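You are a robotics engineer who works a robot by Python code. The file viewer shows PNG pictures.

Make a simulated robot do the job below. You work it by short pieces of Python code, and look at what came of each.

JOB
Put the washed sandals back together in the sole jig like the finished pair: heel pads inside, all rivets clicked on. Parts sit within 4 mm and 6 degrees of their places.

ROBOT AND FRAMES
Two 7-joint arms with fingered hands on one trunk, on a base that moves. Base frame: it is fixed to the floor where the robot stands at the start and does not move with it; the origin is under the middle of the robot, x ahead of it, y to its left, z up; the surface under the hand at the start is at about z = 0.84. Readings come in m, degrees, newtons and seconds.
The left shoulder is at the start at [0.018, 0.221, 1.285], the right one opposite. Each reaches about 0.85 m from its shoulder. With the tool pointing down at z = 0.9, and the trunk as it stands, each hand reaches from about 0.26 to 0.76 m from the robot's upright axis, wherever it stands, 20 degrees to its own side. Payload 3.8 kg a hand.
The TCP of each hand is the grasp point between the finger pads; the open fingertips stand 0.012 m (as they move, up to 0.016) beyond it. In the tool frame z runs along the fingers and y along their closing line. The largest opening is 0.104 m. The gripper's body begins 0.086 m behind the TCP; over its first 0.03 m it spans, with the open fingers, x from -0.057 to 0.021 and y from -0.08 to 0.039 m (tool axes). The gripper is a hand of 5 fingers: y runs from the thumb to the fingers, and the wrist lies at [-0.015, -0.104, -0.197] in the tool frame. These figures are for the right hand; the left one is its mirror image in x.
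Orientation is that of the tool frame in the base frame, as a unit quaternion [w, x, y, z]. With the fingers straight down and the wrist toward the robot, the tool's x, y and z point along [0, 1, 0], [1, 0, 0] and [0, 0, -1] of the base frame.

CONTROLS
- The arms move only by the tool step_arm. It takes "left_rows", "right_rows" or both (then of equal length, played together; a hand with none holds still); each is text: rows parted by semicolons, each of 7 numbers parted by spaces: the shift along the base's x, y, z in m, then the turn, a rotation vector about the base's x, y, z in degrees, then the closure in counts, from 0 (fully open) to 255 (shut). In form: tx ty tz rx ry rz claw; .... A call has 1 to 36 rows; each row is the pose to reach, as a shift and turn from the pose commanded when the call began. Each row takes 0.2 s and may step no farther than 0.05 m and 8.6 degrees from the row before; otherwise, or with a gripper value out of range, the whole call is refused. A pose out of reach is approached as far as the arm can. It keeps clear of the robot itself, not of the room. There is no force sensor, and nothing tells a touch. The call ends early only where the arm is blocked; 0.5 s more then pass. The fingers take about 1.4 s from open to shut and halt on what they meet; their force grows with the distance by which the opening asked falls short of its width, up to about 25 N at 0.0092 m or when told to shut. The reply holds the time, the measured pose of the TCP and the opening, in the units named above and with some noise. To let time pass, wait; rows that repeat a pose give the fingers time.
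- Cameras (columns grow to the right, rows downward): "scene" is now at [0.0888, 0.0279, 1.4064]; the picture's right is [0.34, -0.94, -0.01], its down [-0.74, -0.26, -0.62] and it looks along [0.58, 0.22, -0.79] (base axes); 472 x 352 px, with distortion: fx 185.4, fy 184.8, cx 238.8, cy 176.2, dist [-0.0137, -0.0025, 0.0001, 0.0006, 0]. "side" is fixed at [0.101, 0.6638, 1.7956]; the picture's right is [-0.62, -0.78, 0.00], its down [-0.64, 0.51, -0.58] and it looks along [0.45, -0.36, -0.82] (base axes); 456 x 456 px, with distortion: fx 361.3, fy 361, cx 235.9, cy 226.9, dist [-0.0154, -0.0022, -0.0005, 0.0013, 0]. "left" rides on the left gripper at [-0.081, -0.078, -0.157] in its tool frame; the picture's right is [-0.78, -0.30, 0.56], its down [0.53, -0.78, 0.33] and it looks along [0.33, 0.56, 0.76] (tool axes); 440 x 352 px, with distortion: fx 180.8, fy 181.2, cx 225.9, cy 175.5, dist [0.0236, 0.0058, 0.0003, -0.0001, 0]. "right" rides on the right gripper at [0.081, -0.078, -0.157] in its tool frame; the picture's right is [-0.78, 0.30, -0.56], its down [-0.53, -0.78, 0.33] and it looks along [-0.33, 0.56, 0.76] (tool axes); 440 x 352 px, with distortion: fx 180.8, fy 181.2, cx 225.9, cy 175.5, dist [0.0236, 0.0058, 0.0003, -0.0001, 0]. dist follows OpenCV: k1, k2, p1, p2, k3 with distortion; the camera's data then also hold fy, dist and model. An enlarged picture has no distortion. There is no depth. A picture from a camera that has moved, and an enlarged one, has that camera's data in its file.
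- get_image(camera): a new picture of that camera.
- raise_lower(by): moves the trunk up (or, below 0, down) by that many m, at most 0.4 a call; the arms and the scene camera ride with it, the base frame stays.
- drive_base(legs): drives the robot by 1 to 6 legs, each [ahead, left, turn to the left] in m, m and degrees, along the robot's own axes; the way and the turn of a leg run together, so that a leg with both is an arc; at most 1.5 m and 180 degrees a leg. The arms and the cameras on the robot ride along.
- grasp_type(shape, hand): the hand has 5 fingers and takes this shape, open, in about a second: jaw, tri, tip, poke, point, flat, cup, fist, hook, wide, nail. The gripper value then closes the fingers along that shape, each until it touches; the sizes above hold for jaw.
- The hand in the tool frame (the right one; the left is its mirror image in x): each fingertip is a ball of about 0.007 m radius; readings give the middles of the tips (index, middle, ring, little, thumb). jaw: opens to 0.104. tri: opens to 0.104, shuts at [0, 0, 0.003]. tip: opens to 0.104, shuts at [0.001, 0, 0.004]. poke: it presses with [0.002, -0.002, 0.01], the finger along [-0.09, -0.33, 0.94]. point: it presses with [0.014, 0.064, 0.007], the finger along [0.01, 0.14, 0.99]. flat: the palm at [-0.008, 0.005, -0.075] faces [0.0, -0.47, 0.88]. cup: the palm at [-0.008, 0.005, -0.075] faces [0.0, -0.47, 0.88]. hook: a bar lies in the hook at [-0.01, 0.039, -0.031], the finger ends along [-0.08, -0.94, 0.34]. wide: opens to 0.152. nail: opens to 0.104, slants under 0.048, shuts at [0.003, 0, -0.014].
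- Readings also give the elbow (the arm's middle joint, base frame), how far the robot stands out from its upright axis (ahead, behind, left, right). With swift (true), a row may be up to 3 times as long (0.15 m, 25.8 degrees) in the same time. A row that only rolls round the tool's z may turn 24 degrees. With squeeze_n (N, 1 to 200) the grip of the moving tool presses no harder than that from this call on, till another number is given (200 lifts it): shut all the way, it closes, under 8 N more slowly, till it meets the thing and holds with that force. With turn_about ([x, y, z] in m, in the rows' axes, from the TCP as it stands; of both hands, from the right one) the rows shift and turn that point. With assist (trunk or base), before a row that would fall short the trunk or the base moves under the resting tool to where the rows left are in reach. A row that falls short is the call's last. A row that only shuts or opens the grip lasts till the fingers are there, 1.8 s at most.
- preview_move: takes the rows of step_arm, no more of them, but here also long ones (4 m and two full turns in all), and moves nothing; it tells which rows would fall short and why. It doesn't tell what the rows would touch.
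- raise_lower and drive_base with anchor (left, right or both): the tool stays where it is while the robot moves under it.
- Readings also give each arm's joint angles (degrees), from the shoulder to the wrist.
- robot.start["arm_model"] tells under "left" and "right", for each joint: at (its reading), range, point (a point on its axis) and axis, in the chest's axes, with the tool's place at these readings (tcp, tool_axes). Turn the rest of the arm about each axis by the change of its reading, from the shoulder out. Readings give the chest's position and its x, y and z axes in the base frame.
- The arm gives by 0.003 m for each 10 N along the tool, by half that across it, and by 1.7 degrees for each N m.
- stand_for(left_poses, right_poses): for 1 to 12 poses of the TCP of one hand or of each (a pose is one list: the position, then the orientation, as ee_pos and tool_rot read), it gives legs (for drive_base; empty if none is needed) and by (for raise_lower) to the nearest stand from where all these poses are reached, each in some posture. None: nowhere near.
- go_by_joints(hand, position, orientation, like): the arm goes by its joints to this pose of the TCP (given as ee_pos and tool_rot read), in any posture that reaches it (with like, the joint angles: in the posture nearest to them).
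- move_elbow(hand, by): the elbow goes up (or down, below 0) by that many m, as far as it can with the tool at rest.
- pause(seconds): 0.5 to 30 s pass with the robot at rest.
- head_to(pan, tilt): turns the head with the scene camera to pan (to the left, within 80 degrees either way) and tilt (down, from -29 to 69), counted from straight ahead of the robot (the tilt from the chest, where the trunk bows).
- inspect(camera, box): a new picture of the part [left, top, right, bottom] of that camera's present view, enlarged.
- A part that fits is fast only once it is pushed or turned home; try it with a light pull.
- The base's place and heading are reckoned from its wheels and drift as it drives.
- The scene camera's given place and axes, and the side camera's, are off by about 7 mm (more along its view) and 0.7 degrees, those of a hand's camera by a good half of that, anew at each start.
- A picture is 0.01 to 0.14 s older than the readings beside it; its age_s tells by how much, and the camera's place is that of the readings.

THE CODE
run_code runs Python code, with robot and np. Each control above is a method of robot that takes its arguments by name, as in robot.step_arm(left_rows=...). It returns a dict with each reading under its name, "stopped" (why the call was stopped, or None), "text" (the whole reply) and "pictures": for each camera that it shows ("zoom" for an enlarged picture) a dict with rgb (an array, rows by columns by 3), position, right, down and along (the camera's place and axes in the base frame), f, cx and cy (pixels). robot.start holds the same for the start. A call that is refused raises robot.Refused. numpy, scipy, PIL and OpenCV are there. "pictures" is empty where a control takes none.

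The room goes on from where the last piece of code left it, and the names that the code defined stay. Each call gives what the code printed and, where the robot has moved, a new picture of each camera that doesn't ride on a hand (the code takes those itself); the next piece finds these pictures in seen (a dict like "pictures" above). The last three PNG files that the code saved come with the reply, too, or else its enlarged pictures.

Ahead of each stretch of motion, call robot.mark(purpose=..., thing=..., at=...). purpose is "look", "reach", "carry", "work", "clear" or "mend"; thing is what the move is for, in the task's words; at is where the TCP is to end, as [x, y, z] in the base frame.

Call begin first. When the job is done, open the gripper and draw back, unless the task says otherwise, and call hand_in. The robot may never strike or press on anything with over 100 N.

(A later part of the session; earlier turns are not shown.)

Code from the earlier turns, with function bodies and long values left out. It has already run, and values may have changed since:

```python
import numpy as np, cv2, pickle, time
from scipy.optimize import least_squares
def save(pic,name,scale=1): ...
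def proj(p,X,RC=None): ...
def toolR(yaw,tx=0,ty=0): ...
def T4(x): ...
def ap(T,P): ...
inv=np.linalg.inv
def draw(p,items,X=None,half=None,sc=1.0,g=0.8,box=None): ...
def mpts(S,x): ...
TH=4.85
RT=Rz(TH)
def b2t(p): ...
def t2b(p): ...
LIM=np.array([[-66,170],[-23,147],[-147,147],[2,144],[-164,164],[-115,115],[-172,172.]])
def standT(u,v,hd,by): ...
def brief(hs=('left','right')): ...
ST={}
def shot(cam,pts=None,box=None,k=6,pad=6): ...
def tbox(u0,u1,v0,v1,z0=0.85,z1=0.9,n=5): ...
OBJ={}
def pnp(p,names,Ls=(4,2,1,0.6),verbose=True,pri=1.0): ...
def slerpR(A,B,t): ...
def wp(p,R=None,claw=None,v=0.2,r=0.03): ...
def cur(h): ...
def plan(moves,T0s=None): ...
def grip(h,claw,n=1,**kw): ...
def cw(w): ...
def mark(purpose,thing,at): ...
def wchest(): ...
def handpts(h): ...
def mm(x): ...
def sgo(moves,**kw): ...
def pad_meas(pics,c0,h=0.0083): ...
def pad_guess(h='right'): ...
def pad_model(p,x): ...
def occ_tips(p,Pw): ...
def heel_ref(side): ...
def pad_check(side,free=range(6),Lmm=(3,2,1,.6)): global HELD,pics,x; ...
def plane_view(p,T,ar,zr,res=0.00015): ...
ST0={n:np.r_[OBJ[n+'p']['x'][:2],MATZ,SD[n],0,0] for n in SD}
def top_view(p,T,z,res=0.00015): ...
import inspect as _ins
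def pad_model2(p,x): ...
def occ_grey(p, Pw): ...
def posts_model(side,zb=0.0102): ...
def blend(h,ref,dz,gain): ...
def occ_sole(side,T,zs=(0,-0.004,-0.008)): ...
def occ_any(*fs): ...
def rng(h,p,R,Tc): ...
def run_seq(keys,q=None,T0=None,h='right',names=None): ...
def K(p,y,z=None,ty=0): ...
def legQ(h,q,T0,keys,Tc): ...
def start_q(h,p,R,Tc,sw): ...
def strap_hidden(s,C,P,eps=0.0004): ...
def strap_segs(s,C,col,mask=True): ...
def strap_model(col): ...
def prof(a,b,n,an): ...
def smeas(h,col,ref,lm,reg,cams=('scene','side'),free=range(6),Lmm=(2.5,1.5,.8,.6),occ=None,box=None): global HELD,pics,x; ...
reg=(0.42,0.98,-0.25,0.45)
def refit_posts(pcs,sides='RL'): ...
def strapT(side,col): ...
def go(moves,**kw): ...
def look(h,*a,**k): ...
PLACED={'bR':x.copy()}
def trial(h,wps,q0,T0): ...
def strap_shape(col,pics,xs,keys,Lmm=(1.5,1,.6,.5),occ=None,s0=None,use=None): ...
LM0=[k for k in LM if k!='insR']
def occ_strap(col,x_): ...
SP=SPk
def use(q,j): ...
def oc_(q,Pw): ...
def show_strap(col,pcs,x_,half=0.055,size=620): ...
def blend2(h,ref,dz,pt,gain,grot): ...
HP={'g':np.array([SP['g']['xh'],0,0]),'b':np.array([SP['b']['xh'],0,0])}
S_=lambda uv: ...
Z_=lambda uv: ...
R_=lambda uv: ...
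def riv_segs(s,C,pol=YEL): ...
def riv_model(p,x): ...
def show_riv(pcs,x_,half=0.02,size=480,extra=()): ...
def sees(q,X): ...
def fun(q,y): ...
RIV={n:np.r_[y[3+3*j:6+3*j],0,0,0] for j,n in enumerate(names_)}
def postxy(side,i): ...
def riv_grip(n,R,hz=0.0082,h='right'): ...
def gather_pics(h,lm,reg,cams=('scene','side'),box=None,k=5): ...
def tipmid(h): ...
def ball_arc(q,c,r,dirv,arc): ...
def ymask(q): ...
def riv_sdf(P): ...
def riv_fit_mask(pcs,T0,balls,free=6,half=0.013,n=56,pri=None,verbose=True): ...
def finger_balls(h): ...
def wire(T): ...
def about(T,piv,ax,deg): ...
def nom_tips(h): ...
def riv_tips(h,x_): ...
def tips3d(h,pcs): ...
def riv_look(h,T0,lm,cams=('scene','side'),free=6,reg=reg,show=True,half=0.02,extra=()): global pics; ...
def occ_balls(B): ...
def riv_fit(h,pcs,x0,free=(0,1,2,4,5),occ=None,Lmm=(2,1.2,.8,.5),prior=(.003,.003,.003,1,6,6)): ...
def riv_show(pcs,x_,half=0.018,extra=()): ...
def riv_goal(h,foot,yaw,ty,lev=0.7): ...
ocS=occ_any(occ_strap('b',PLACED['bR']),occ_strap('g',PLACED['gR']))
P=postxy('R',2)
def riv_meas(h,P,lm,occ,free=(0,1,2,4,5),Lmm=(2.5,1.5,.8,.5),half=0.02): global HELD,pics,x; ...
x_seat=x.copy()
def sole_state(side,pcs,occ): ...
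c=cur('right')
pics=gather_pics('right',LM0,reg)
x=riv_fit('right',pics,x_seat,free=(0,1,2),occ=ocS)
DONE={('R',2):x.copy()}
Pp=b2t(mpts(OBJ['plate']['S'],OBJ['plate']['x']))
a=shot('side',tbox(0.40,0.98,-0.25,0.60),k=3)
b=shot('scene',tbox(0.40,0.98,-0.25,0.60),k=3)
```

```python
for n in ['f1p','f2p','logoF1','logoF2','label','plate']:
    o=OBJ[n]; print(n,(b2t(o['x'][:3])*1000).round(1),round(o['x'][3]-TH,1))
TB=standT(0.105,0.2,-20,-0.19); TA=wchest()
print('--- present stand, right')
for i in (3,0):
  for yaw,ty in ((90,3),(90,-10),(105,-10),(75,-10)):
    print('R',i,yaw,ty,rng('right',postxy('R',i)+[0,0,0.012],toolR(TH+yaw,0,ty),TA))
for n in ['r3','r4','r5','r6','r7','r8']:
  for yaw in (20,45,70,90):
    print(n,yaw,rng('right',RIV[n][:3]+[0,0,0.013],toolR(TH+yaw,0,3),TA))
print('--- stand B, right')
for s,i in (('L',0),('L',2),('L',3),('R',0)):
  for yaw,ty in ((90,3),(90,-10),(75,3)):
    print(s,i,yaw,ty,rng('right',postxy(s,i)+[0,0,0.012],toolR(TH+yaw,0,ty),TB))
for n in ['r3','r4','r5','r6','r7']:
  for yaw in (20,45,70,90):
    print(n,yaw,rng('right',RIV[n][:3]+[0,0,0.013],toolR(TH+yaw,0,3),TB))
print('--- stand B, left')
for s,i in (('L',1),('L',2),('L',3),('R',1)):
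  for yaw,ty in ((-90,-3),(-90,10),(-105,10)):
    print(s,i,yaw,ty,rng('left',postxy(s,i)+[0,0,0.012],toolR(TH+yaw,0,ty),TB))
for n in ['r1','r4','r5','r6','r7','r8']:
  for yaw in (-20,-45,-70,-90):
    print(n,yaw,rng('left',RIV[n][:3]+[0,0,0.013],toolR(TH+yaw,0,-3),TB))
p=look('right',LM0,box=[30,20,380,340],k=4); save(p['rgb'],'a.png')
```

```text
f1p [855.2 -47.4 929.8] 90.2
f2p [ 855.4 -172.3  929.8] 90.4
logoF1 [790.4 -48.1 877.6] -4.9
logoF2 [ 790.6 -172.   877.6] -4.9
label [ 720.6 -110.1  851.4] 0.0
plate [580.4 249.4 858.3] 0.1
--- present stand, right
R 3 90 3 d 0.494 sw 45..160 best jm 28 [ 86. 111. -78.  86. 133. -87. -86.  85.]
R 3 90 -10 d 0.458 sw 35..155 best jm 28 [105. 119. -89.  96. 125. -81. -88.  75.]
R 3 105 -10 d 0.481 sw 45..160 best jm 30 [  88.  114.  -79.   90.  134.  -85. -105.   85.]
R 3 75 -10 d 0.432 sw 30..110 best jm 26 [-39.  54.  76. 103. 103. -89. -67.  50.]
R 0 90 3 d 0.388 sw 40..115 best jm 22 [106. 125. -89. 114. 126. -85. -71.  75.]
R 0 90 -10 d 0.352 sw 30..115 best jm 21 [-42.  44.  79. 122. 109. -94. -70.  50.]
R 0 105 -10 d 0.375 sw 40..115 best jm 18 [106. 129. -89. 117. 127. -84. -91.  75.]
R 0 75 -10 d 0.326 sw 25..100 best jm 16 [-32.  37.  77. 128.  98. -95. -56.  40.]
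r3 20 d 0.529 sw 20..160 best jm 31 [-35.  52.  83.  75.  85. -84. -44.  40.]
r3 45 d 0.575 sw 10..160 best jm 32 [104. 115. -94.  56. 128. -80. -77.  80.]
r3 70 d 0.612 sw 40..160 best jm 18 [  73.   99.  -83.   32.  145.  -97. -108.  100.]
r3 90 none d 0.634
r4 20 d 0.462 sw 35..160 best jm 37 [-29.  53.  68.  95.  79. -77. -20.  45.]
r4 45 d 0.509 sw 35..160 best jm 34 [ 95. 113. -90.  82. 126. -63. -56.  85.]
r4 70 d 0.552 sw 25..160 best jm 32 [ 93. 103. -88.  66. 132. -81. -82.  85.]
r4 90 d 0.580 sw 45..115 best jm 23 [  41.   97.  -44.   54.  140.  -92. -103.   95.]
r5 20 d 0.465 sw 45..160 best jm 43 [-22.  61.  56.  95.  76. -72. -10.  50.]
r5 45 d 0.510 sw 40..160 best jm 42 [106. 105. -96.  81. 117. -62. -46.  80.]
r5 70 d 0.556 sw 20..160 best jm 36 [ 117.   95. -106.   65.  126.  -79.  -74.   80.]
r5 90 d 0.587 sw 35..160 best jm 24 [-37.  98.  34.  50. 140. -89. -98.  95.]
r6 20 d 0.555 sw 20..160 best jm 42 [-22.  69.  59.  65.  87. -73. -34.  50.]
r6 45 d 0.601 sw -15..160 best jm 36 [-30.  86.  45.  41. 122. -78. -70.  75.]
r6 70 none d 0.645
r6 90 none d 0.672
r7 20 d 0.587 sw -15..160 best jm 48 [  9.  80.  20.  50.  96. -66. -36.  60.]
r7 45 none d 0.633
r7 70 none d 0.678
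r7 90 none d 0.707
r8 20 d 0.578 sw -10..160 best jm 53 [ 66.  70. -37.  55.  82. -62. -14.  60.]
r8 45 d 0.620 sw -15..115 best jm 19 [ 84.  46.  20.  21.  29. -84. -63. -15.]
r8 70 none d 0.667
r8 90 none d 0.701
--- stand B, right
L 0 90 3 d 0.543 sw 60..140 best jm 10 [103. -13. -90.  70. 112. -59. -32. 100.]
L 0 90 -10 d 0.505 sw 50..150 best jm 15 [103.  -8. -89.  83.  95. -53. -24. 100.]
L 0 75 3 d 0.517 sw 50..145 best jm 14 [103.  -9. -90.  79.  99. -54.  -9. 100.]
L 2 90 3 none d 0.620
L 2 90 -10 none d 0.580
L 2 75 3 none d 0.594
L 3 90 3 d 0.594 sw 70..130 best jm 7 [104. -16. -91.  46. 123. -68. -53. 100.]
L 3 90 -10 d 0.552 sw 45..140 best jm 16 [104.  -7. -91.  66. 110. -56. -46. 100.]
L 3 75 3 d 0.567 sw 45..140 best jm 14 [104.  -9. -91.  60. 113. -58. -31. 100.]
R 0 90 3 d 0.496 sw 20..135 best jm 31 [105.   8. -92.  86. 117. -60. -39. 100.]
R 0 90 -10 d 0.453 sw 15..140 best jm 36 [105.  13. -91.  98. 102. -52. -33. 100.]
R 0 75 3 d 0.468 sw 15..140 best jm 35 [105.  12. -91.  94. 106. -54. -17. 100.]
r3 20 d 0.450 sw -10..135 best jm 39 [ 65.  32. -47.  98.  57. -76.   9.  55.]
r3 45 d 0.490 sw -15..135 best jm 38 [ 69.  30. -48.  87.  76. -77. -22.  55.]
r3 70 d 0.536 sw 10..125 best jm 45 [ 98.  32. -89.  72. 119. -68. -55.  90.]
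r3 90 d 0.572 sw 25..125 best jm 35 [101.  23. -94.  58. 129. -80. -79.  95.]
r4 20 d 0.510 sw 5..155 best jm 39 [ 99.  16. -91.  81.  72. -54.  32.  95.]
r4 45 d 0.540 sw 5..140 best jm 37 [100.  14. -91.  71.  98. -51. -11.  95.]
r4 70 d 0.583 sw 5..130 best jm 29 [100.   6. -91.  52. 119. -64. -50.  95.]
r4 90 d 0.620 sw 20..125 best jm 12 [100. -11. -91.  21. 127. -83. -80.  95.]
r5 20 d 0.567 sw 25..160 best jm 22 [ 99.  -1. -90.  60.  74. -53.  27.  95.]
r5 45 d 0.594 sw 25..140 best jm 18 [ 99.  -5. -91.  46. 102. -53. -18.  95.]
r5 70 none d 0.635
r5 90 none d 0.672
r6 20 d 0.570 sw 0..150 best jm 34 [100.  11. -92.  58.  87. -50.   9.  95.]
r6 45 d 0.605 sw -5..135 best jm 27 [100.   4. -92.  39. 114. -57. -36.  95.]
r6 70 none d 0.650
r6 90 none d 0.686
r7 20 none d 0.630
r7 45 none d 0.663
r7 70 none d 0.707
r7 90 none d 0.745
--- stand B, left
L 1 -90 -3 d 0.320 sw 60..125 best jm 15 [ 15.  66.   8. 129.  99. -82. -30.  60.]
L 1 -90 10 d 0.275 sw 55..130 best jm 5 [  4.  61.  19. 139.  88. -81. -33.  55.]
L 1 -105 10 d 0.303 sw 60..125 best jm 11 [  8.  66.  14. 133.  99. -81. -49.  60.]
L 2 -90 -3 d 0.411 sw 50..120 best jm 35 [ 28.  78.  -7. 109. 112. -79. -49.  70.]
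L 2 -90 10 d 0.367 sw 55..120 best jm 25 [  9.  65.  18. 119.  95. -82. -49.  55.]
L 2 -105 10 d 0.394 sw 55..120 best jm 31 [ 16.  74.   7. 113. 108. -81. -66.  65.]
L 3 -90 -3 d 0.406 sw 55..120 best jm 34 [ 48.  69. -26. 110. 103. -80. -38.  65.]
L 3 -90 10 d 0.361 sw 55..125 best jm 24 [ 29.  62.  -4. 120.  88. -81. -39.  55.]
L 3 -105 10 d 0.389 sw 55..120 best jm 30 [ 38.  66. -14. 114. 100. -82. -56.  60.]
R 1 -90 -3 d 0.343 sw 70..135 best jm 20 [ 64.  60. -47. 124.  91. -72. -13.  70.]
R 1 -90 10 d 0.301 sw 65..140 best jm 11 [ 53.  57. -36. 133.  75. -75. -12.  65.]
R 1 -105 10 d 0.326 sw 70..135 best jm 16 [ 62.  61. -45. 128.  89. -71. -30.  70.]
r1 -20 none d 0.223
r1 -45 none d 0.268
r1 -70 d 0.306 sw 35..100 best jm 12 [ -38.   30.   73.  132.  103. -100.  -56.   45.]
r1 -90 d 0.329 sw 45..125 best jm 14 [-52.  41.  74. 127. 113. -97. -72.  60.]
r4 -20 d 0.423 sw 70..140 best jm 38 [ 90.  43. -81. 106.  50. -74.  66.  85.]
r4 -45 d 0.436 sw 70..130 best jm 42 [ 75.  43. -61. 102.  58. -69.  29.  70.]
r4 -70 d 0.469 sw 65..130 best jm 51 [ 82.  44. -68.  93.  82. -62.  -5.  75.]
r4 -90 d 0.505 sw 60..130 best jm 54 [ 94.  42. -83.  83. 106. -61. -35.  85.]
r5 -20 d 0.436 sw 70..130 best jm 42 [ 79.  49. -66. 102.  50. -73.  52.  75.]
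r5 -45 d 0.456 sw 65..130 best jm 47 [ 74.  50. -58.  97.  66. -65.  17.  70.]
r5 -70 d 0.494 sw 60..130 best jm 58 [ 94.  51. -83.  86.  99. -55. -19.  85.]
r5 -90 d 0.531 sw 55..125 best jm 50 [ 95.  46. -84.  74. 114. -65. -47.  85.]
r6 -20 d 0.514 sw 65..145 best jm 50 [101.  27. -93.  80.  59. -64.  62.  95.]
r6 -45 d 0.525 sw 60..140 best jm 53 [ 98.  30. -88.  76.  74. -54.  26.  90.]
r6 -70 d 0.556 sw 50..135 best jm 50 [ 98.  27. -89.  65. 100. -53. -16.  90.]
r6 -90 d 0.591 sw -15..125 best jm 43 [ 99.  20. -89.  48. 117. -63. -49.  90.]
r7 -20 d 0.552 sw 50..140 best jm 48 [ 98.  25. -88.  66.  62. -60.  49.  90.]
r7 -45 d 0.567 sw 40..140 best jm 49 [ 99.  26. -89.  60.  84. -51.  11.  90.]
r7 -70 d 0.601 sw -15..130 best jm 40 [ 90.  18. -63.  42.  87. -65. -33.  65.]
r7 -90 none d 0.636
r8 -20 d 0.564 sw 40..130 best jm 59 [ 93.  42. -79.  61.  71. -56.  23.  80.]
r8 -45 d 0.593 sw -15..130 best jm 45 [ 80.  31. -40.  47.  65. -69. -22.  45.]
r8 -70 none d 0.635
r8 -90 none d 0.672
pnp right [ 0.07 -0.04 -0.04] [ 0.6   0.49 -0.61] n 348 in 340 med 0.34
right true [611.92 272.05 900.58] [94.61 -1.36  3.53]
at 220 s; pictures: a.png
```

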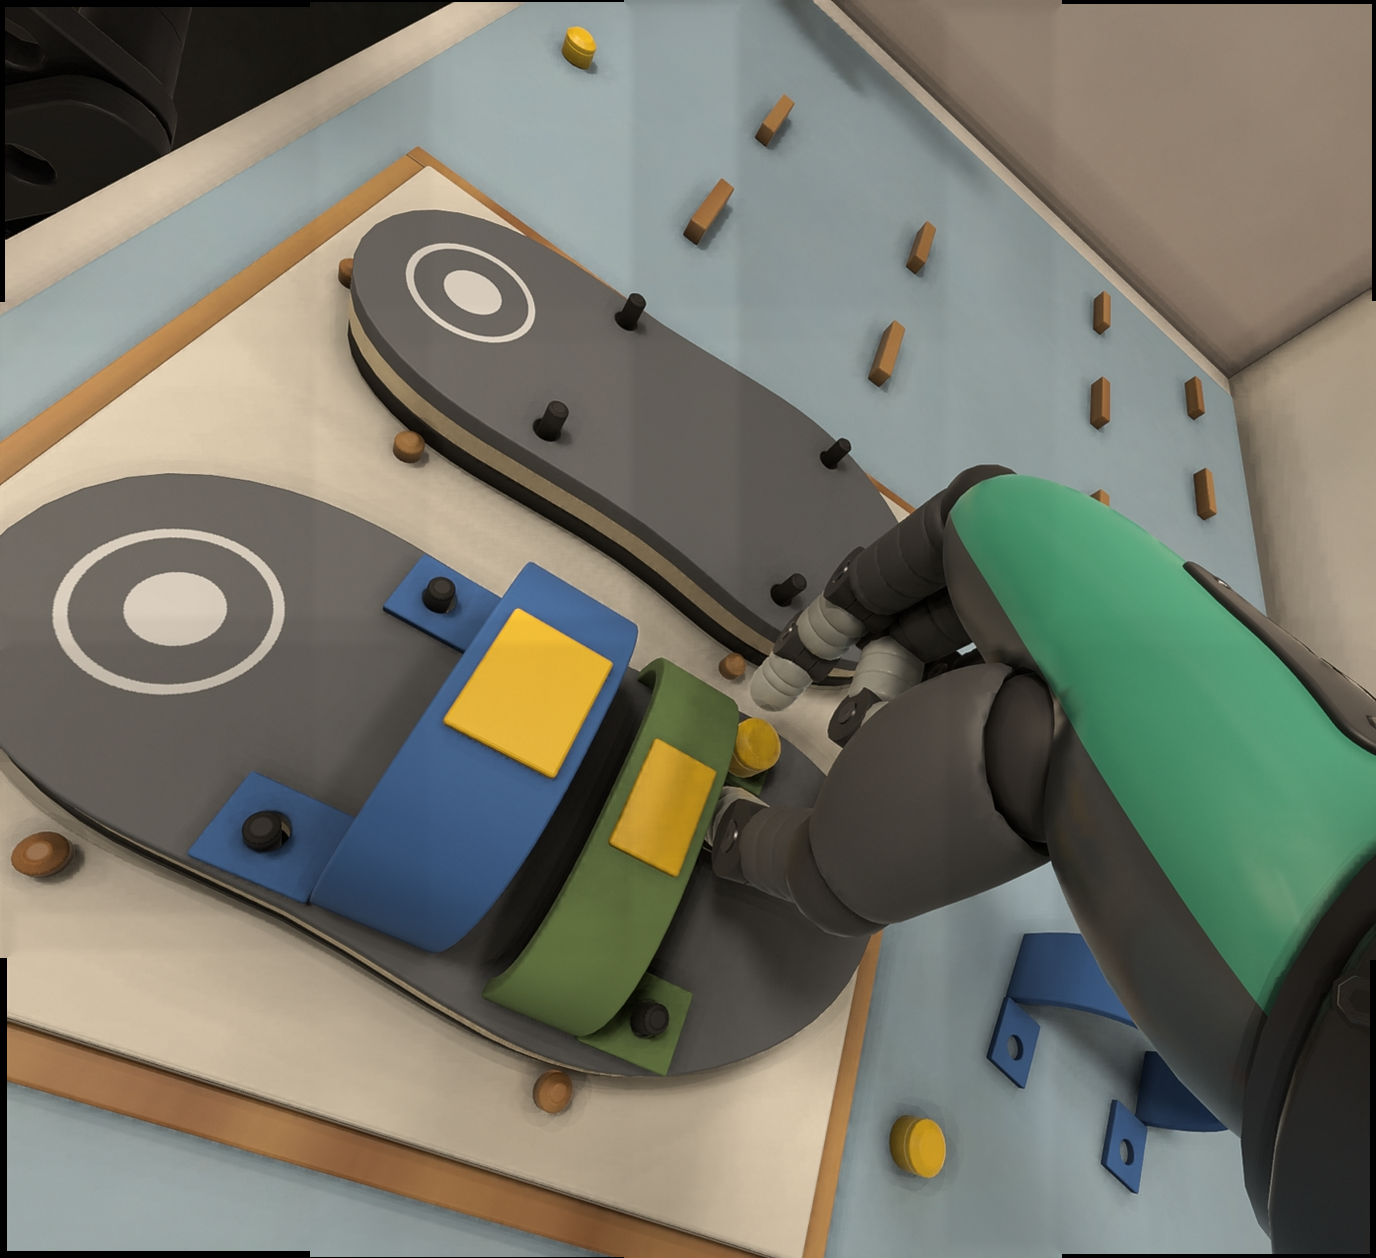

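```python
c=cur('right'); X=ap(c,[-0.01,0.01,-0.035])
out=[];PF=[]
for cam in ('scene','side','left','right'):
    q0=shot(cam,None,k=1) if False else None
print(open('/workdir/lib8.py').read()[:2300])
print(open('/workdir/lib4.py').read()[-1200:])
save(p['rgb'][500:950,600:1100],'a.png')
```

```text
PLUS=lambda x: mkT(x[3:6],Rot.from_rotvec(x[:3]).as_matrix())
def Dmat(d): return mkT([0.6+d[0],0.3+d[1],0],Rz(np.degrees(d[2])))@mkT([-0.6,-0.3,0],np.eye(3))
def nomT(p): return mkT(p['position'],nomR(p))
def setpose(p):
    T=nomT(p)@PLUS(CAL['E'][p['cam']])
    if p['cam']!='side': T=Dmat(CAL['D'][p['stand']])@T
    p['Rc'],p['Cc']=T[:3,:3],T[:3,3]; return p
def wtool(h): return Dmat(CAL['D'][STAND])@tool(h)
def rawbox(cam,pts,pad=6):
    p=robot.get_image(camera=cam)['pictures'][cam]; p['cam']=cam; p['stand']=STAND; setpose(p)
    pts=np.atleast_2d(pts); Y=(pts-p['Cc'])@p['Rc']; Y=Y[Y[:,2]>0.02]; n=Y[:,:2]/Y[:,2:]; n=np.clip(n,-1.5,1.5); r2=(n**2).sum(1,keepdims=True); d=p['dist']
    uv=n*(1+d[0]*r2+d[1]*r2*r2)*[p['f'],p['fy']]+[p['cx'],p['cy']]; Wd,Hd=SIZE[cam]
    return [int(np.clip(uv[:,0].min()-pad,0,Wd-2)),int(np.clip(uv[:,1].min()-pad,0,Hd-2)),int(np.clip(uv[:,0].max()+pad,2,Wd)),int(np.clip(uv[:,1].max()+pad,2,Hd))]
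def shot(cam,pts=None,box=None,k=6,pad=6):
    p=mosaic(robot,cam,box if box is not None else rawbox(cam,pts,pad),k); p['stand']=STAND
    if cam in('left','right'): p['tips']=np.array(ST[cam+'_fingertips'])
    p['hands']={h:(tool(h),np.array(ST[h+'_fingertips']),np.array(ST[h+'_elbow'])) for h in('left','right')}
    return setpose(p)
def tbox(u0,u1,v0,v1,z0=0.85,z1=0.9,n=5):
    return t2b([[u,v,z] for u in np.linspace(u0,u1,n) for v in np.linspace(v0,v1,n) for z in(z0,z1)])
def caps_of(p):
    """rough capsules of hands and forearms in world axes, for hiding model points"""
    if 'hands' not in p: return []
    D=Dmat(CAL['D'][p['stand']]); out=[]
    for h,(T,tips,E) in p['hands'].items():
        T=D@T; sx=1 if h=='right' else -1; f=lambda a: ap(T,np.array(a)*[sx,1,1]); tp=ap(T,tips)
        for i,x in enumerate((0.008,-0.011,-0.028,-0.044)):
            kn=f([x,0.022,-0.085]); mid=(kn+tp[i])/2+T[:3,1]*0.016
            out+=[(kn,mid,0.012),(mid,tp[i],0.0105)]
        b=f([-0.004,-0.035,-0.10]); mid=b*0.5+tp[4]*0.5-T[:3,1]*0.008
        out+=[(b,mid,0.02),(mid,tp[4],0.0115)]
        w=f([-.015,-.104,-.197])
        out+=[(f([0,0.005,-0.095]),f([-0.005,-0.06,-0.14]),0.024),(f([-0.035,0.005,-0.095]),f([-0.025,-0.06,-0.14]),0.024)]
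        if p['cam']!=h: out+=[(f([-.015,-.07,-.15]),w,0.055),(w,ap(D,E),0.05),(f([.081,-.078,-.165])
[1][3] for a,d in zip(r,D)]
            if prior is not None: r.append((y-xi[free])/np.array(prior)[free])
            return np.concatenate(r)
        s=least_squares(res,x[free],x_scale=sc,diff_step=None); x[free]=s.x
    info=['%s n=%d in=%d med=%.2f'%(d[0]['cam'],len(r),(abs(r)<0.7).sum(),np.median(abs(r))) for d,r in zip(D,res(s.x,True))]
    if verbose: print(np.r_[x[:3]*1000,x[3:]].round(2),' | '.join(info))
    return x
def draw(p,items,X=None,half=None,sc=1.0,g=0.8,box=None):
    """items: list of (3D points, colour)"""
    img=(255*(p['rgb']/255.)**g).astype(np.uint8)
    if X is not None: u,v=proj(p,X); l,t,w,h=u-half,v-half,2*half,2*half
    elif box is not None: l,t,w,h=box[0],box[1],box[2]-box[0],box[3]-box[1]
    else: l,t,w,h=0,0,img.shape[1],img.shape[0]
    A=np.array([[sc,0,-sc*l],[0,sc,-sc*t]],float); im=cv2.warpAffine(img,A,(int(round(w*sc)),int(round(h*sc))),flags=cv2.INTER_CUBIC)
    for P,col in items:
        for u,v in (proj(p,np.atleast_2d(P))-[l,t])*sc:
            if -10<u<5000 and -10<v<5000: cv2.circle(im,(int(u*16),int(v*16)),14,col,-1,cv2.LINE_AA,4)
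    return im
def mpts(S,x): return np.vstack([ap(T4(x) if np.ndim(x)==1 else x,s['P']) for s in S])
at 220 s; pictures: a.png
```

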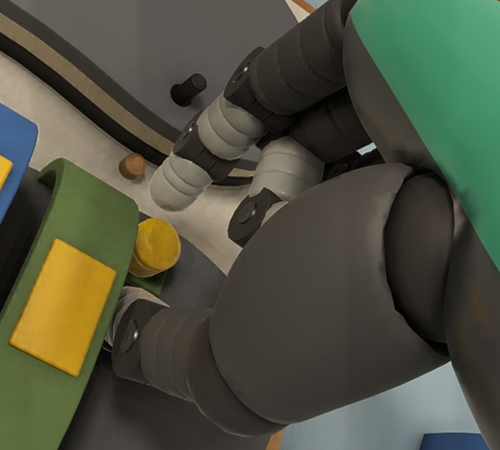

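```python
c=cur('right'); X=ap(c,[-0.01,0.01,-0.035])
cube=np.array([X+[a,b,d] for a in(-.06,.06) for b in (-.06,.06) for d in(-.06,.06)])
PF=[]
for cam in ('scene','side','left'):
    q=shot(cam,tbox(*reg,z1=0.98),k=6); pnp(q,LM0); PF.append(q)
PF.append(p)
tl=[]
for q in PF:
    h_=0.065*q['f']/np.linalg.norm(q['Cc']-X); print(q['cam'],(ap(inv(c),q['Cc'])*1000).round())
    tl.append(cv2.resize(draw(q,[(handpts('right'),(255,0,0))],X=X,half=h_,sc=350/h_,g=0.55),(700,700)))
save(np.vstack([np.hstack(tl[:2]),np.hstack(tl[2:])]),'a.png')
```

```text
pnp scene [0.   0.01 0.  ] [ 0.16 -0.9   0.17] n 644 in 637 med 0.18
pnp side [0.   0.01 0.  ] [ 0.24 -0.03 -0.25] n 624 in 615 med 0.16
pnp: nothing seen
scene [ 400.  299. -285.]
side [ 531.  445. -853.]
left [263. 398. -49.]
right [  79.  -77. -154.]
at 220 s; pictures: a.png
```

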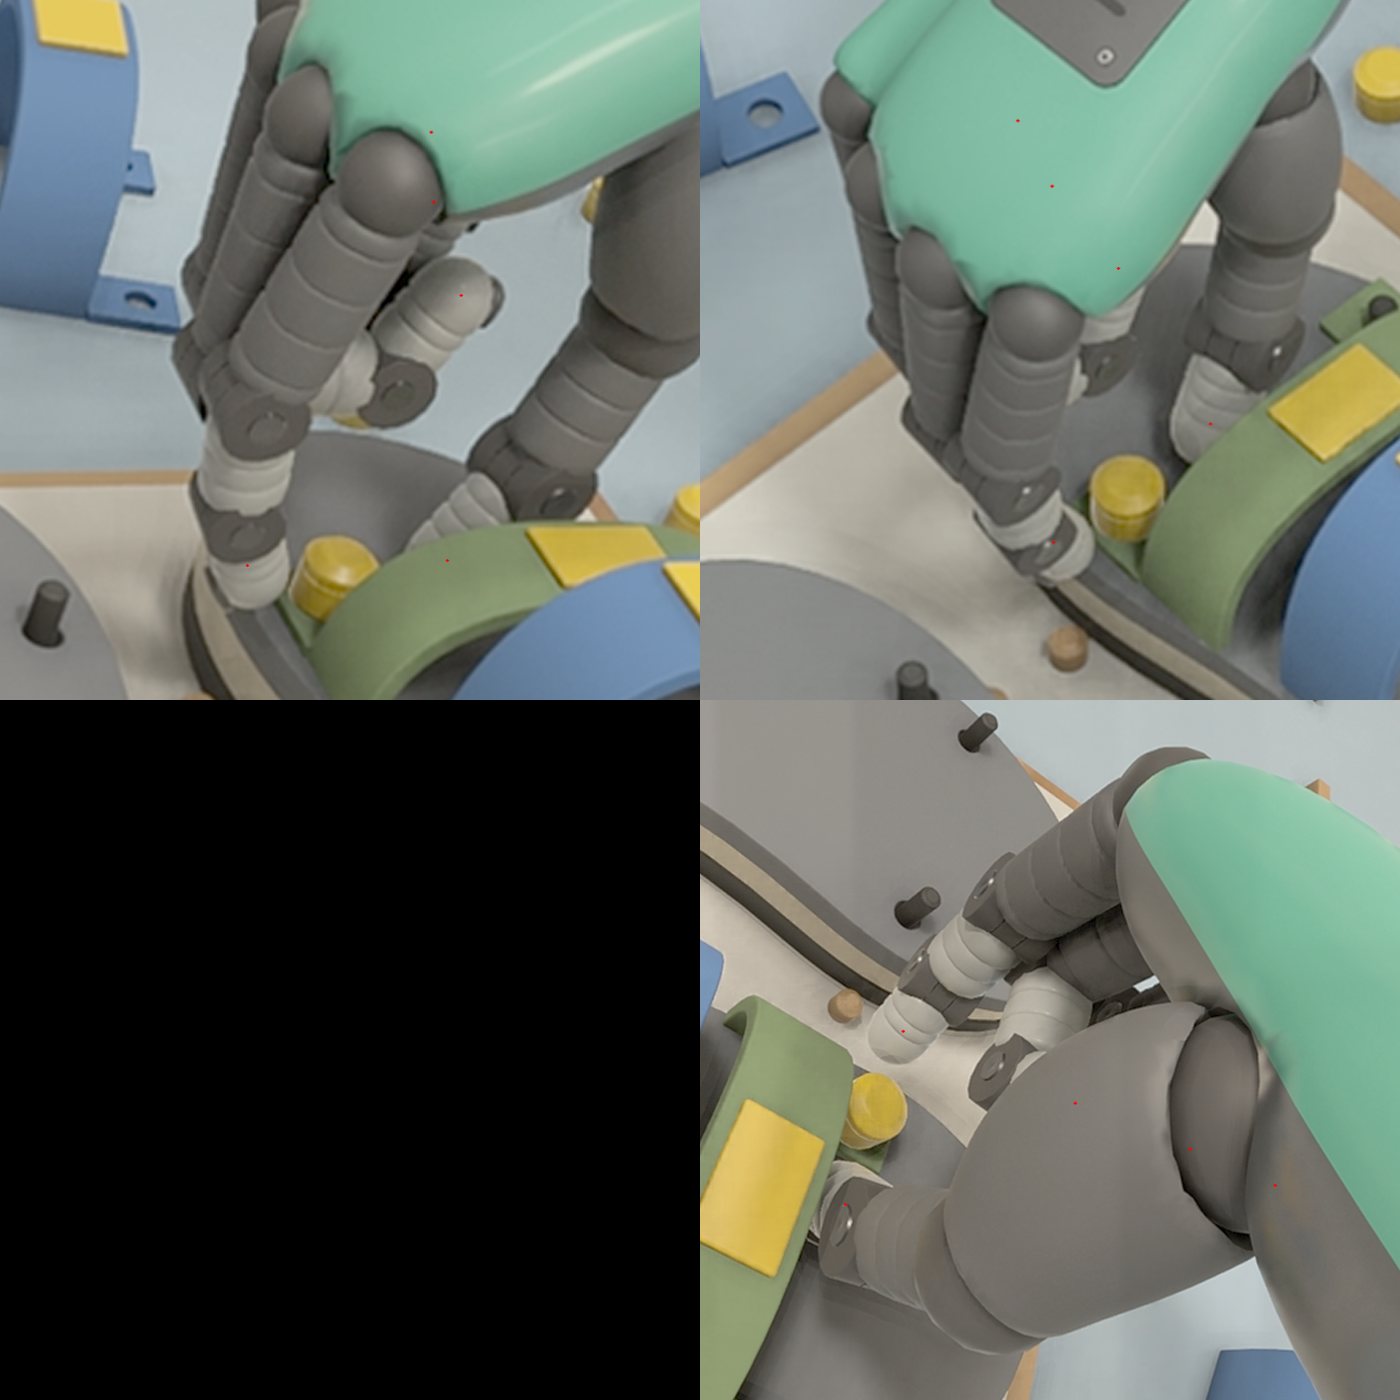

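```python
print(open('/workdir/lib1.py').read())
def tile2pix(q,uv,X,half=0.065,size=700):
    h_=half*q['f']/np.linalg.norm(q['Cc']-X); u,v=proj(q,X); return np.array([u-h_+uv[0]*2*h_/size,v-h_+uv[1]*2*h_/size])
def tri3(obs):
    def r(Y): return np.concatenate([(proj(q,Y)-tile2pix(q,uv,X))/q['f']*np.linalg.norm(q['Cc']-X)*1000 for q,uv in obs])
    s=least_squares(r,X); return (ap(inv(c),s.x)*1000).round(1),s.fun.round(1)
sc_,sd_,_,rt_=PF
print('mid DIP',tri3([(sc_,(397,390)),(rt_,(292,366)),(sd_,(400,366))]))
print('idx PIP',tri3([(sc_,(266,428)),(rt_,(285,190)),(sd_,(322,493))]))
print('idx DIP',tri3([(sc_,(240,533)),(rt_,(218,262)),(sd_,(345,552))]))
print('th IP',tri3([(sc_,(560,497)),(rt_,(145,522)),(sd_,(577,352))]))
print('idx MCP',tri3([(sc_,(390,180)),(sd_,(332,325))]))
print('mid MCP',tri3([(sc_,(305,112)),(sd_,(235,265))]))
print('mid PIP',tri3([(sc_,(215,365)),(sd_,(240,425))]))
save(tl[0],'a.png')
```

```text
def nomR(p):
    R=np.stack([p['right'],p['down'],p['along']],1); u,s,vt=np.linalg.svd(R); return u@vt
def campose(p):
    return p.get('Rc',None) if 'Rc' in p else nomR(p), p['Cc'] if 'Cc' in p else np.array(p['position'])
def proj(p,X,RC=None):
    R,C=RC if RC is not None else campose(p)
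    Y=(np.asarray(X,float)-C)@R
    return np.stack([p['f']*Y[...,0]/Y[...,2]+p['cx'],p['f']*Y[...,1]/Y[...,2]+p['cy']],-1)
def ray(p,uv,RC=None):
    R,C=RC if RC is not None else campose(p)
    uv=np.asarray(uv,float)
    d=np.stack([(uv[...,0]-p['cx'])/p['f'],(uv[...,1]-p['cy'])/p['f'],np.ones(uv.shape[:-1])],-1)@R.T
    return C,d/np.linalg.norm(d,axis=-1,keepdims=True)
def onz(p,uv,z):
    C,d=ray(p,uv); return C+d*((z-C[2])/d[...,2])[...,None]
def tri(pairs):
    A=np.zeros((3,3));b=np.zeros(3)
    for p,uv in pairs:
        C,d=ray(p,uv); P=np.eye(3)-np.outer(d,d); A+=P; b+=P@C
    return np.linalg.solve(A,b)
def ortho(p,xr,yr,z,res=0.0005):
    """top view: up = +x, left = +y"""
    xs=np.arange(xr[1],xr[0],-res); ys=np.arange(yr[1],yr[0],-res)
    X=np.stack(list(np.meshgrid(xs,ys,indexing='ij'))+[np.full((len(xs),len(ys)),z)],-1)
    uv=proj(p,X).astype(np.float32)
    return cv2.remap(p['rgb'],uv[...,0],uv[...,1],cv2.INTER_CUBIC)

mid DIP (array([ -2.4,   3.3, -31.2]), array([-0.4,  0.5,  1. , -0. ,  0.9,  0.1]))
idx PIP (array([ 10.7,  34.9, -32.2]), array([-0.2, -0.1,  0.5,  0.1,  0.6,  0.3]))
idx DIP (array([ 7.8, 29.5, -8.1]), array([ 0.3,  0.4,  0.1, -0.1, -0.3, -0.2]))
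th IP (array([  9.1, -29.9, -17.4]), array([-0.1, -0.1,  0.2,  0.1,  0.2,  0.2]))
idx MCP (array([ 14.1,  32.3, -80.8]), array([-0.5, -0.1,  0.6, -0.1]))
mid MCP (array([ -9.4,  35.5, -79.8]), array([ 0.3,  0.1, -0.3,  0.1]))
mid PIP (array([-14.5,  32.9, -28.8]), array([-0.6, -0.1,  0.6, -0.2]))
at 220 s; pictures: a.png
```

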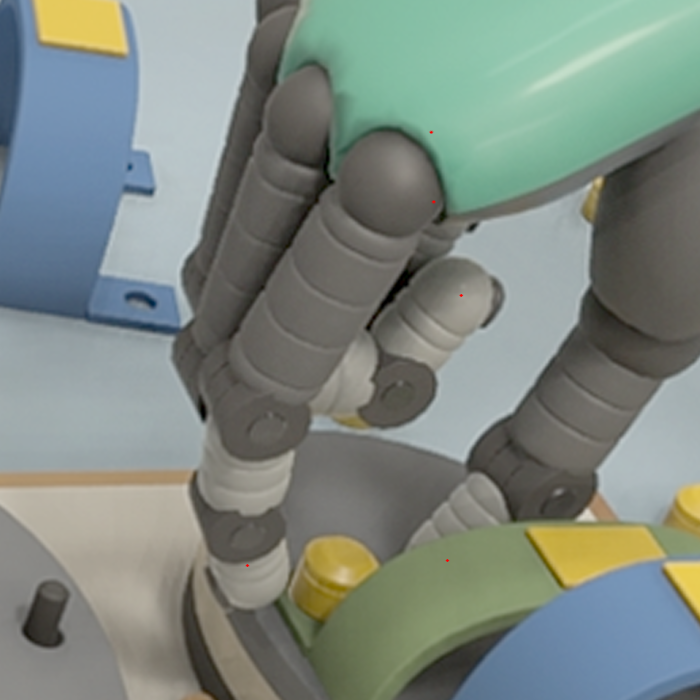

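```python
from scipy.spatial import cKDTree
def hand_balls(h,w):
    g=w/2+0.0072; sx=1 if h=='right' else -1
    ch=[([(.014,.032,-.081),(.003,.021+g*.7,-.031),(.001,g+.009,-.009),(.0009,g,.0042)],[.010,.0092,.008,.0072]),
        ([(-.0094,.0355,-.08),(-.012,.033,-.029),(-.010,.0033,-.031),(-.0074,-.0054,-.048)],[.010,.0092,.0085,.0073]),
        ([(-.030,.031,-.084),(-.030,.030,-.037),(-.028,.003,-.039),(-.0256,-.0058,-.0559)],[.010,.009,.0085,.0073]),
        ([(-.048,.022,-.09),(-.045,.022,-.05),(-.041,0,-.049),(-.0368,-.0078,-.0635)],[.009,.0085,.008,.007]),
        ([(0,-.04,-.09),(0,-.026-g,-.05),(.0005,-.011-g,-.016),(.0005,-g,.0027)],[.02,.013,.0095,.008])]
    B=[];Rr=[];N=[]
    for k,(P,r) in enumerate(ch):
        P=np.array(P)*[sx,1,1]
        for i in range(3):
            for t in np.linspace(0,1,10): B.append(P[i]+(P[i+1]-P[i])*t); Rr.append(r[i]+(r[i+1]-r[i])*t); N.append('imrlt'[k]+str(i))
    return np.array(B),np.array(Rr),N
def strap_cloud(col,T):
    s=SP[col]; a=np.linspace(0,np.pi,120); xs=np.linspace(-s['hw'],s['hw'],14); out=[]
    for d in (0,s['th']):
        for x_ in xs: out.append(np.c_[np.full(len(a),x_),(s['a']-d)*np.cos(a),(s['b']+0.001-d)*np.sin(a)])
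    return ap(T,np.vstack(out))
CLOUD=cKDTree(np.vstack([strap_cloud(c_,strapT(s_,c_)) for s_ in 'RL' for c_ in 'bg']))
def fclear(h,side,i,yaw,tx,ty,w):
    R=toolR(TH+yaw,tx,ty); p_=postxy(side,i)+[0,0,0.0082]-R@[0,0,0.0037]; B,Rr,N=hand_balls(h,w); d=CLOUD.query(B@R.T+p_)[0]-Rr; j=d.argmin(); return '%.1f %s'%(d[j]*1000,N[j])
for h,side,i,ys,sg in (('right','R',2,(90,),1),('right','R',3,(80,90,100),1),('right','R',0,(70,80,90,100,110),1),('right','L',0,(80,90,100),1),('right','R',1,(70,90,110),1),('left','R',1,(-80,-90,-100,-110),-1),('left','L',1,(-80,-90,-100,-110),-1),('left','L',2,(-90,),-1),('left','L',3,(-90,),-1)):
    for yaw in ys:
        print(h,side,i,yaw,' | '.join('ty%d: %s/%s'%(ty,fclear(h,side,i,yaw,0,ty*sg,.0125),fclear(h,side,i,yaw,0,ty*sg,.024)) for ty in (3,-5,-12,-20,-30)))
save(tl[1],'a.png')
```

```text
right R 2 90 ty3: 4.6 t1/4.7 t2 | ty-5: 1.5 t1/1.5 t1 | ty-12: -1.4 t1/-1.4 t1 | ty-20: -4.7 t1/-4.6 t1 | ty-30: -8.2 t1/-8.3 t1
right R 3 80 ty3: 5.1 t2/8.3 t2 | ty-5: 4.9 i1/5.5 i1 | ty-12: 1.8 i1/2.5 i1 | ty-20: -1.8 i1/-1.2 i1 | ty-30: -6.5 i1/-5.9 i1
right R 3 90 ty3: 3.5 i1/3.3 i1 | ty-5: 0.4 i1/0.2 i1 | ty-12: -2.5 i1/-2.8 i1 | ty-20: -5.9 i1/-6.3 i1 | ty-30: -8.2 i1/-7.7 i1
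right R 3 100 ty3: -0.9 i1/-1.9 i1 | ty-5: -3.9 i1/-5.0 i1 | ty-12: -6.6 i1/-7.6 i1 | ty-20: -7.9 i1/-7.7 i1 | ty-30: -7.9 i1/-7.9 i1
right R 0 70 ty3: -1.7 m1/-1.7 m1 | ty-5: 1.8 m1/1.8 m1 | ty-12: 3.8 i2/5.5 m1 | ty-20: 3.7 i2/6.2 i2 | ty-30: 3.6 i2/6.1 i2
right R 0 80 ty3: -0.1 m1/-0.1 m1 | ty-5: 2.8 m1/2.8 m1 | ty-12: 6.0 i2/6.1 m1 | ty-20: 5.9 i2/8.7 i2 | ty-30: 5.8 i2/8.6 i2
right R 0 90 ty3: -1.4 t1/-1.3 t1 | ty-5: 3.9 m1/3.9 m1 | ty-12: 6.7 m1/6.7 m1 | ty-20: 8.1 i2/10.5 m1 | ty-30: 7.9 i2/11.1 i2
right R 0 100 ty3: -7.3 t1/-7.8 t1 | ty-5: -1.6 t1/-2.4 t1 | ty-12: 3.4 t1/2.4 t1 | ty-20: 8.5 t1/7.1 t1 | ty-30: 10.0 i2/12.7 t1
right R 0 110 ty3: -10.8 t1/-10.1 t1 | ty-5: -7.5 t1/-8.8 t1 | ty-12: -2.8 t1/-4.6 t1 | ty-20: 2.3 t1/0.3 t1 | ty-30: 8.2 t1/5.7 t1
right L 0 80 ty3: -0.3 m1/-0.3 m1 | ty-5: 2.6 m1/2.6 m1 | ty-12: 5.7 i2/6.0 m1 | ty-20: 5.6 i2/8.4 i2 | ty-30: 5.5 i2/8.3 i2
right L 0 90 ty3: -0.7 t1/-0.4 t1 | ty-5: 3.7 m1/3.7 m1 | ty-12: 6.7 m1/6.7 m1 | ty-20: 7.8 i2/10.5 m1 | ty-30: 7.7 i2/10.8 i2
right L 0 100 ty3: -6.6 t1/-7.1 t1 | ty-5: -0.8 t1/-1.5 t1 | ty-12: 4.2 t1/3.3 t1 | ty-20: 9.3 t1/8.0 t1 | ty-30: 9.7 i2/13.2 i2
right R 1 70 ty3: -8.4 m0/-8.4 m0 | ty-5: -7.9 m1/-7.9 m1 | ty-12: -7.3 m0/-7.3 m0 | ty-20: -5.6 m0/-5.6 m0 | ty-30: -0.7 m0/-0.7 m0
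right R 1 90 ty3: -8.9 m0/-8.9 m0 | ty-5: -7.3 r0/-7.3 r0 | ty-12: -4.6 r0/-4.6 r0 | ty-20: -2.2 r0/-2.2 r0 | ty-30: 2.6 r0/2.6 r0
right R 1 110 ty3: -8.3 r0/-8.3 r0 | ty-5: -6.9 r1/-6.9 r1 | ty-12: -3.6 r1/-3.6 r1 | ty-20: 2.2 r1/2.2 r1 | ty-30: 2.8 t2/5.2 t2
left R 1 -80 ty3: -0.5 m1/-0.5 m1 | ty-5: 2.6 m1/2.6 m1 | ty-12: 5.6 i2/6.0 m1 | ty-20: 5.5 i2/8.2 i2 | ty-30: 5.3 i2/8.1 i2
left R 1 -90 ty3: -0.2 t1/0.2 t1 | ty-5: 3.6 m1/3.6 m1 | ty-12: 6.6 m1/6.6 m1 | ty-20: 7.6 i2/10.5 m1 | ty-30: 7.5 i2/10.6 i2
left R 1 -100 ty3: -6.1 t1/-6.5 t1 | ty-5: -0.3 t1/-0.9 t1 | ty-12: 4.6 t1/3.8 t1 | ty-20: 9.7 i2/8.5 t1 | ty-30: 9.5 i2/13.0 i2
left R 1 -110 ty3: -11.1 t1/-10.2 t1 | ty-5: -6.3 t1/-7.6 t1 | ty-12: -1.5 t1/-3.1 t1 | ty-20: 3.6 t1/1.8 t1 | ty-30: 9.6 t1/7.2 t1
left L 1 -80 ty3: -0.2 m1/-0.2 m1 | ty-5: 2.7 m1/2.7 m1 | ty-12: 5.9 i2/6.0 m1 | ty-20: 5.8 i2/8.5 i2 | ty-30: 5.6 i2/8.4 i2
left L 1 -90 ty3: -1.0 t1/-0.7 t1 | ty-5: 3.8 m1/3.8 m1 | ty-12: 6.7 m1/6.7 m1 | ty-20: 7.9 i2/10.5 m1 | ty-30: 7.8 i2/10.9 i2
left L 1 -100 ty3: -6.9 t1/-7.4 t1 | ty-5: -1.1 t1/-1.8 t1 | ty-12: 3.9 t1/3.0 t1 | ty-20: 9.0 t1/7.6 t1 | ty-30: 9.8 i2/13.3 t1
left L 1 -110 ty3: -10.7 t1/-10.0 t1 | ty-5: -7.0 t1/-8.4 t1 | ty-12: -2.3 t1/-4.0 t1 | ty-20: 2.8 t1/0.9 t1 | ty-30: 8.7 t1/6.3 t1
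left L 2 -90 ty3: 3.9 i1/3.8 i1 | ty-5: 0.7 i1/0.6 i1 | ty-12: -2.2 i1/-2.4 i1 | ty-20: -5.6 i1/-5.9 i1 | ty-30: -8.0 i1/-7.7 i1
left L 3 -90 ty3: 4.3 t1/4.3 t1 | ty-5: 1.1 t1/1.0 t1 | ty-12: -1.8 t1/-1.8 t1 | ty-20: -5.0 t1/-5.1 t1 | ty-30: -8.5 t1/-8.2 t1
at 220 s; pictures: a.png
```

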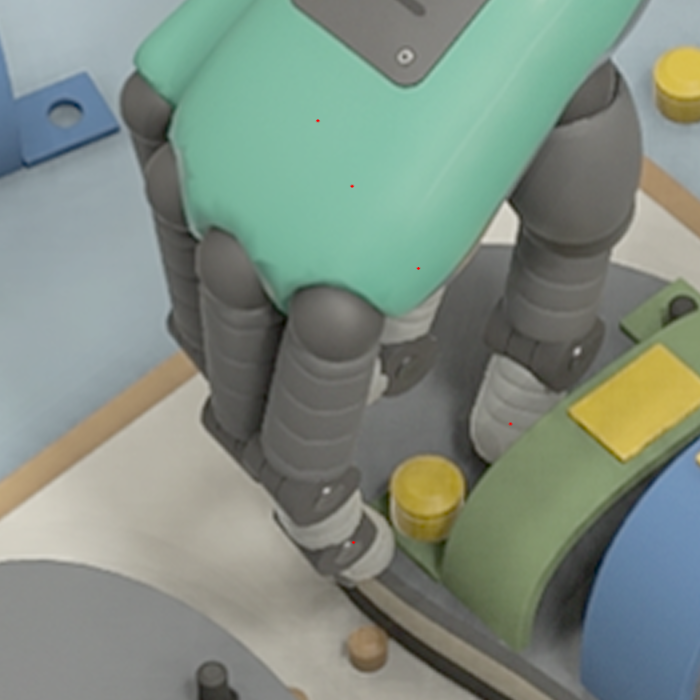

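```python
h='right'; RN='r5'; Rp=toolR(TH+83,0,3)
c=cur(h); g=riv_grip(RN,Rp); hov=g+[0,0,0.0135]
w=[wp(c[:3,3]+t2b([0.002,0,0.026]),None,None,v=0.1,r=0.012),wp(np.r_[t2b([0.715,0.168,0])[:2],0.927],Rp,cw(0.023),v=0.18,r=0.025),wp(hov+[0,0,0.022],Rp,None,v=0.12,r=0.012),wp(hov,Rp,None,v=0.07)]
pl=plan({h:w})[h][1]; B,Rr,N=hand_balls(h,0.024)
C2=cKDTree(np.vstack([strap_cloud('b',T4(ST0['b1'])),strap_cloud('g',T4(PLACED['gR'])),strap_cloud('b',T4(PLACED['bR']))]))
print([round(float((C2.query(B@r[1].T+r[0])[0]-Rr).min()*1000),1) for r in pl])
print((b2t([r[0] for r in pl])*1000).round().tolist())
mark('reach','rivet',g)
sgo({h:w})
pics=gather_pics(h,LM0,reg)
refit_posts(pics[1:],'R')
xr=riv_fit(h,pics,RIV[RN],free=(0,1,2)); print(mm(xr-RIV[RN])); t,Bm=riv_tips(h,xr); riv_show(pics,xr,0.03)
```

```text
[4.8, 7.1, 32.7, 62.8, 63.0, 43.1, 29.4, 22.7, 21.4]
[[633.0, 219.0, 904.0], [635.0, 219.0, 921.0], [661.0, 203.0, 927.0], [691.0, 183.0, 927.0], [717.0, 167.0, 921.0], [733.0, 157.0, 906.0], [740.0, 154.0, 890.0], [740.0, 153.0, 879.0], [740.0, 153.0, 876.0]]
sim right 9 rows q [ 88.  88. -76.  55. 127. -90. -86.] sw 80 cl min 0.131 end 0.131 jm min 23 end 25 d 0.577
right 9 rows; off [-0.2 -0.6 -0.7] [-0.16  0.16  0.38]
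right p [722.8 202.2 876.4] ypr [87.35  0.19  3.13] w 23.5 tip q [ 86.  88. -74.  55. 127. -90. -86.] E [0.423 0.09  1.079] cl 0.132
t 222.3 base [0.0391, 0.4929, 33.4] chest [0.0689, 0.5103, 1.0895] out [0.56, 0.345, 0.34, 0.779]
pnp right [0.07 0.06 0.03] [ 0.2   0.77 -0.37] n 235 in 225 med 0.31
right true [724.23 215.12 876.13] [88.14  0.09  3.11]
pnp scene [0.01 0.02 0.  ] [ 0.15 -0.77  0.07] n 643 in 637 med 0.17
pnp side [ 0.   -0.    0.01] [-0.02 -0.07 -0.08] n 640 in 633 med 0.18
[528.11 233.8  866.66   3.9    0.     0.  ] scene n=80 in=62 med=0.20 | side n=68 in=51 med=0.12
R posts moved [-0.05  0.02  0.    0.12  0.    0.  ]
[528.42 234.44 884.58   3.87   0.     0.  ] scene n=264 in=220 med=0.22 | side n=272 in=234 med=0.28
R insole moved [-0.15  0.07  0.    0.22  0.    0.  ]
[723.88 215.54 851.14   0.     0.     0.  ] right n=62 in=54 med=0.26 | scene n=58 in=57 med=0.19 | side n=70 in=63 med=0.16
[-0.03  0.04  0.16  0.    0.    0.  ]
tips from rivet (across, along pinch, up) [[0.8, 18.6, 20.8], [0.3, -20.2, 22.3]]
at 222 s; pictures: scene, side, a.png
```

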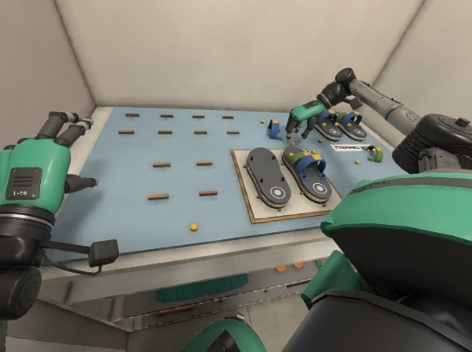

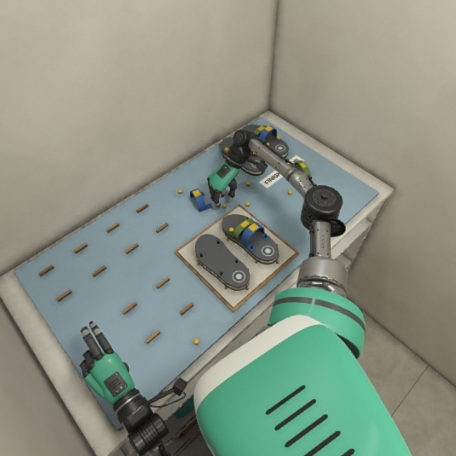

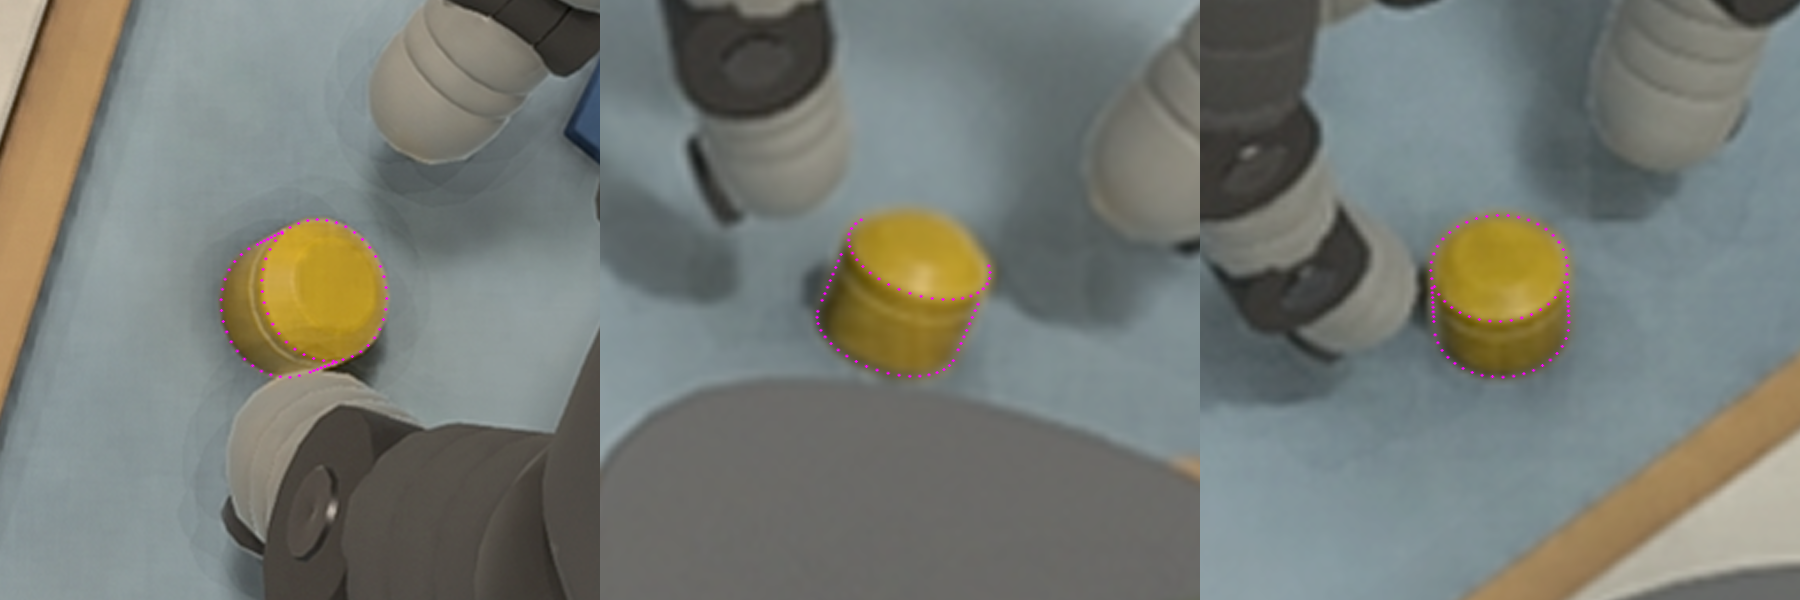

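```python
RIV[RN]=xr
def riv_down(h,xr,Rp,t,Bm,pre=0.002,gain=0.9):
    c=cur(h); d=-Bm@np.array([t[:,0].mean(),t[:,1].mean()+0.0005,0])*gain; p_=c[:3,3]+d; p_[2]=0.8510+0.0135-pre
    R_=slerpR(c[:3,:3],Rp,0.5)
    return [wp(np.r_[p_[:2],c[2,3]-0.004],R_,None,v=0.05,r=0.003),wp(p_,R_,None,v=0.035)]
sgo({h:riv_down(h,xr,Rp,t,Bm)})
pics=gather_pics(h,LM0,reg)
xr=riv_fit(h,pics,RIV[RN],free=(0,1,2)); print(mm(xr-RIV[RN])); t,Bm=riv_tips(h,xr); riv_show(pics,xr,0.03)
```

```text
sim right 4 rows q [ 84.  88. -75.  55. 129. -88. -88.] sw 82 cl min 0.117 end 0.117 jm min 25 end 27 d 0.578
right 4 rows; off [-0.8  2.5  0.4] [ 0.   -0.02  0.15]
right p [722.5 205.  863.1] ypr [87.35  0.14  3.05] w 23.5 tip q [ 85.  88. -75.  55. 128. -88. -87.] E [0.425 0.094 1.076] cl 0.120
t 223.2 base [0.0392, 0.4929, 33.4] chest [0.0687, 0.5103, 1.0895] out [0.56, 0.345, 0.34, 0.778]
pnp right [0.06 0.05 0.03] [ 0.56 -0.21  0.51] n 217 in 207 med 0.26
right true [724.27 216.83 863.75] [88.14  0.06  3.04]
pnp scene [0.   0.02 0.  ] [ 0.2  -0.81  0.05] n 640 in 636 med 0.17
pnp side [-0.    0.    0.01] [ 0.02 -0.04 -0.05] n 687 in 681 med 0.17
[723.87 215.55 851.2    0.     0.     0.  ] right n=68 in=53 med=0.31 | scene n=58 in=51 med=0.30 | side n=70 in=62 med=0.15
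[-0.01  0.01  0.06  0.    0.    0.  ]
tips from rivet (across, along pinch, up) [[0.8, 19.2, 8.4], [0.3, -18.5, 9.9]]
at 223 s; pictures: scene, side, a.png
```

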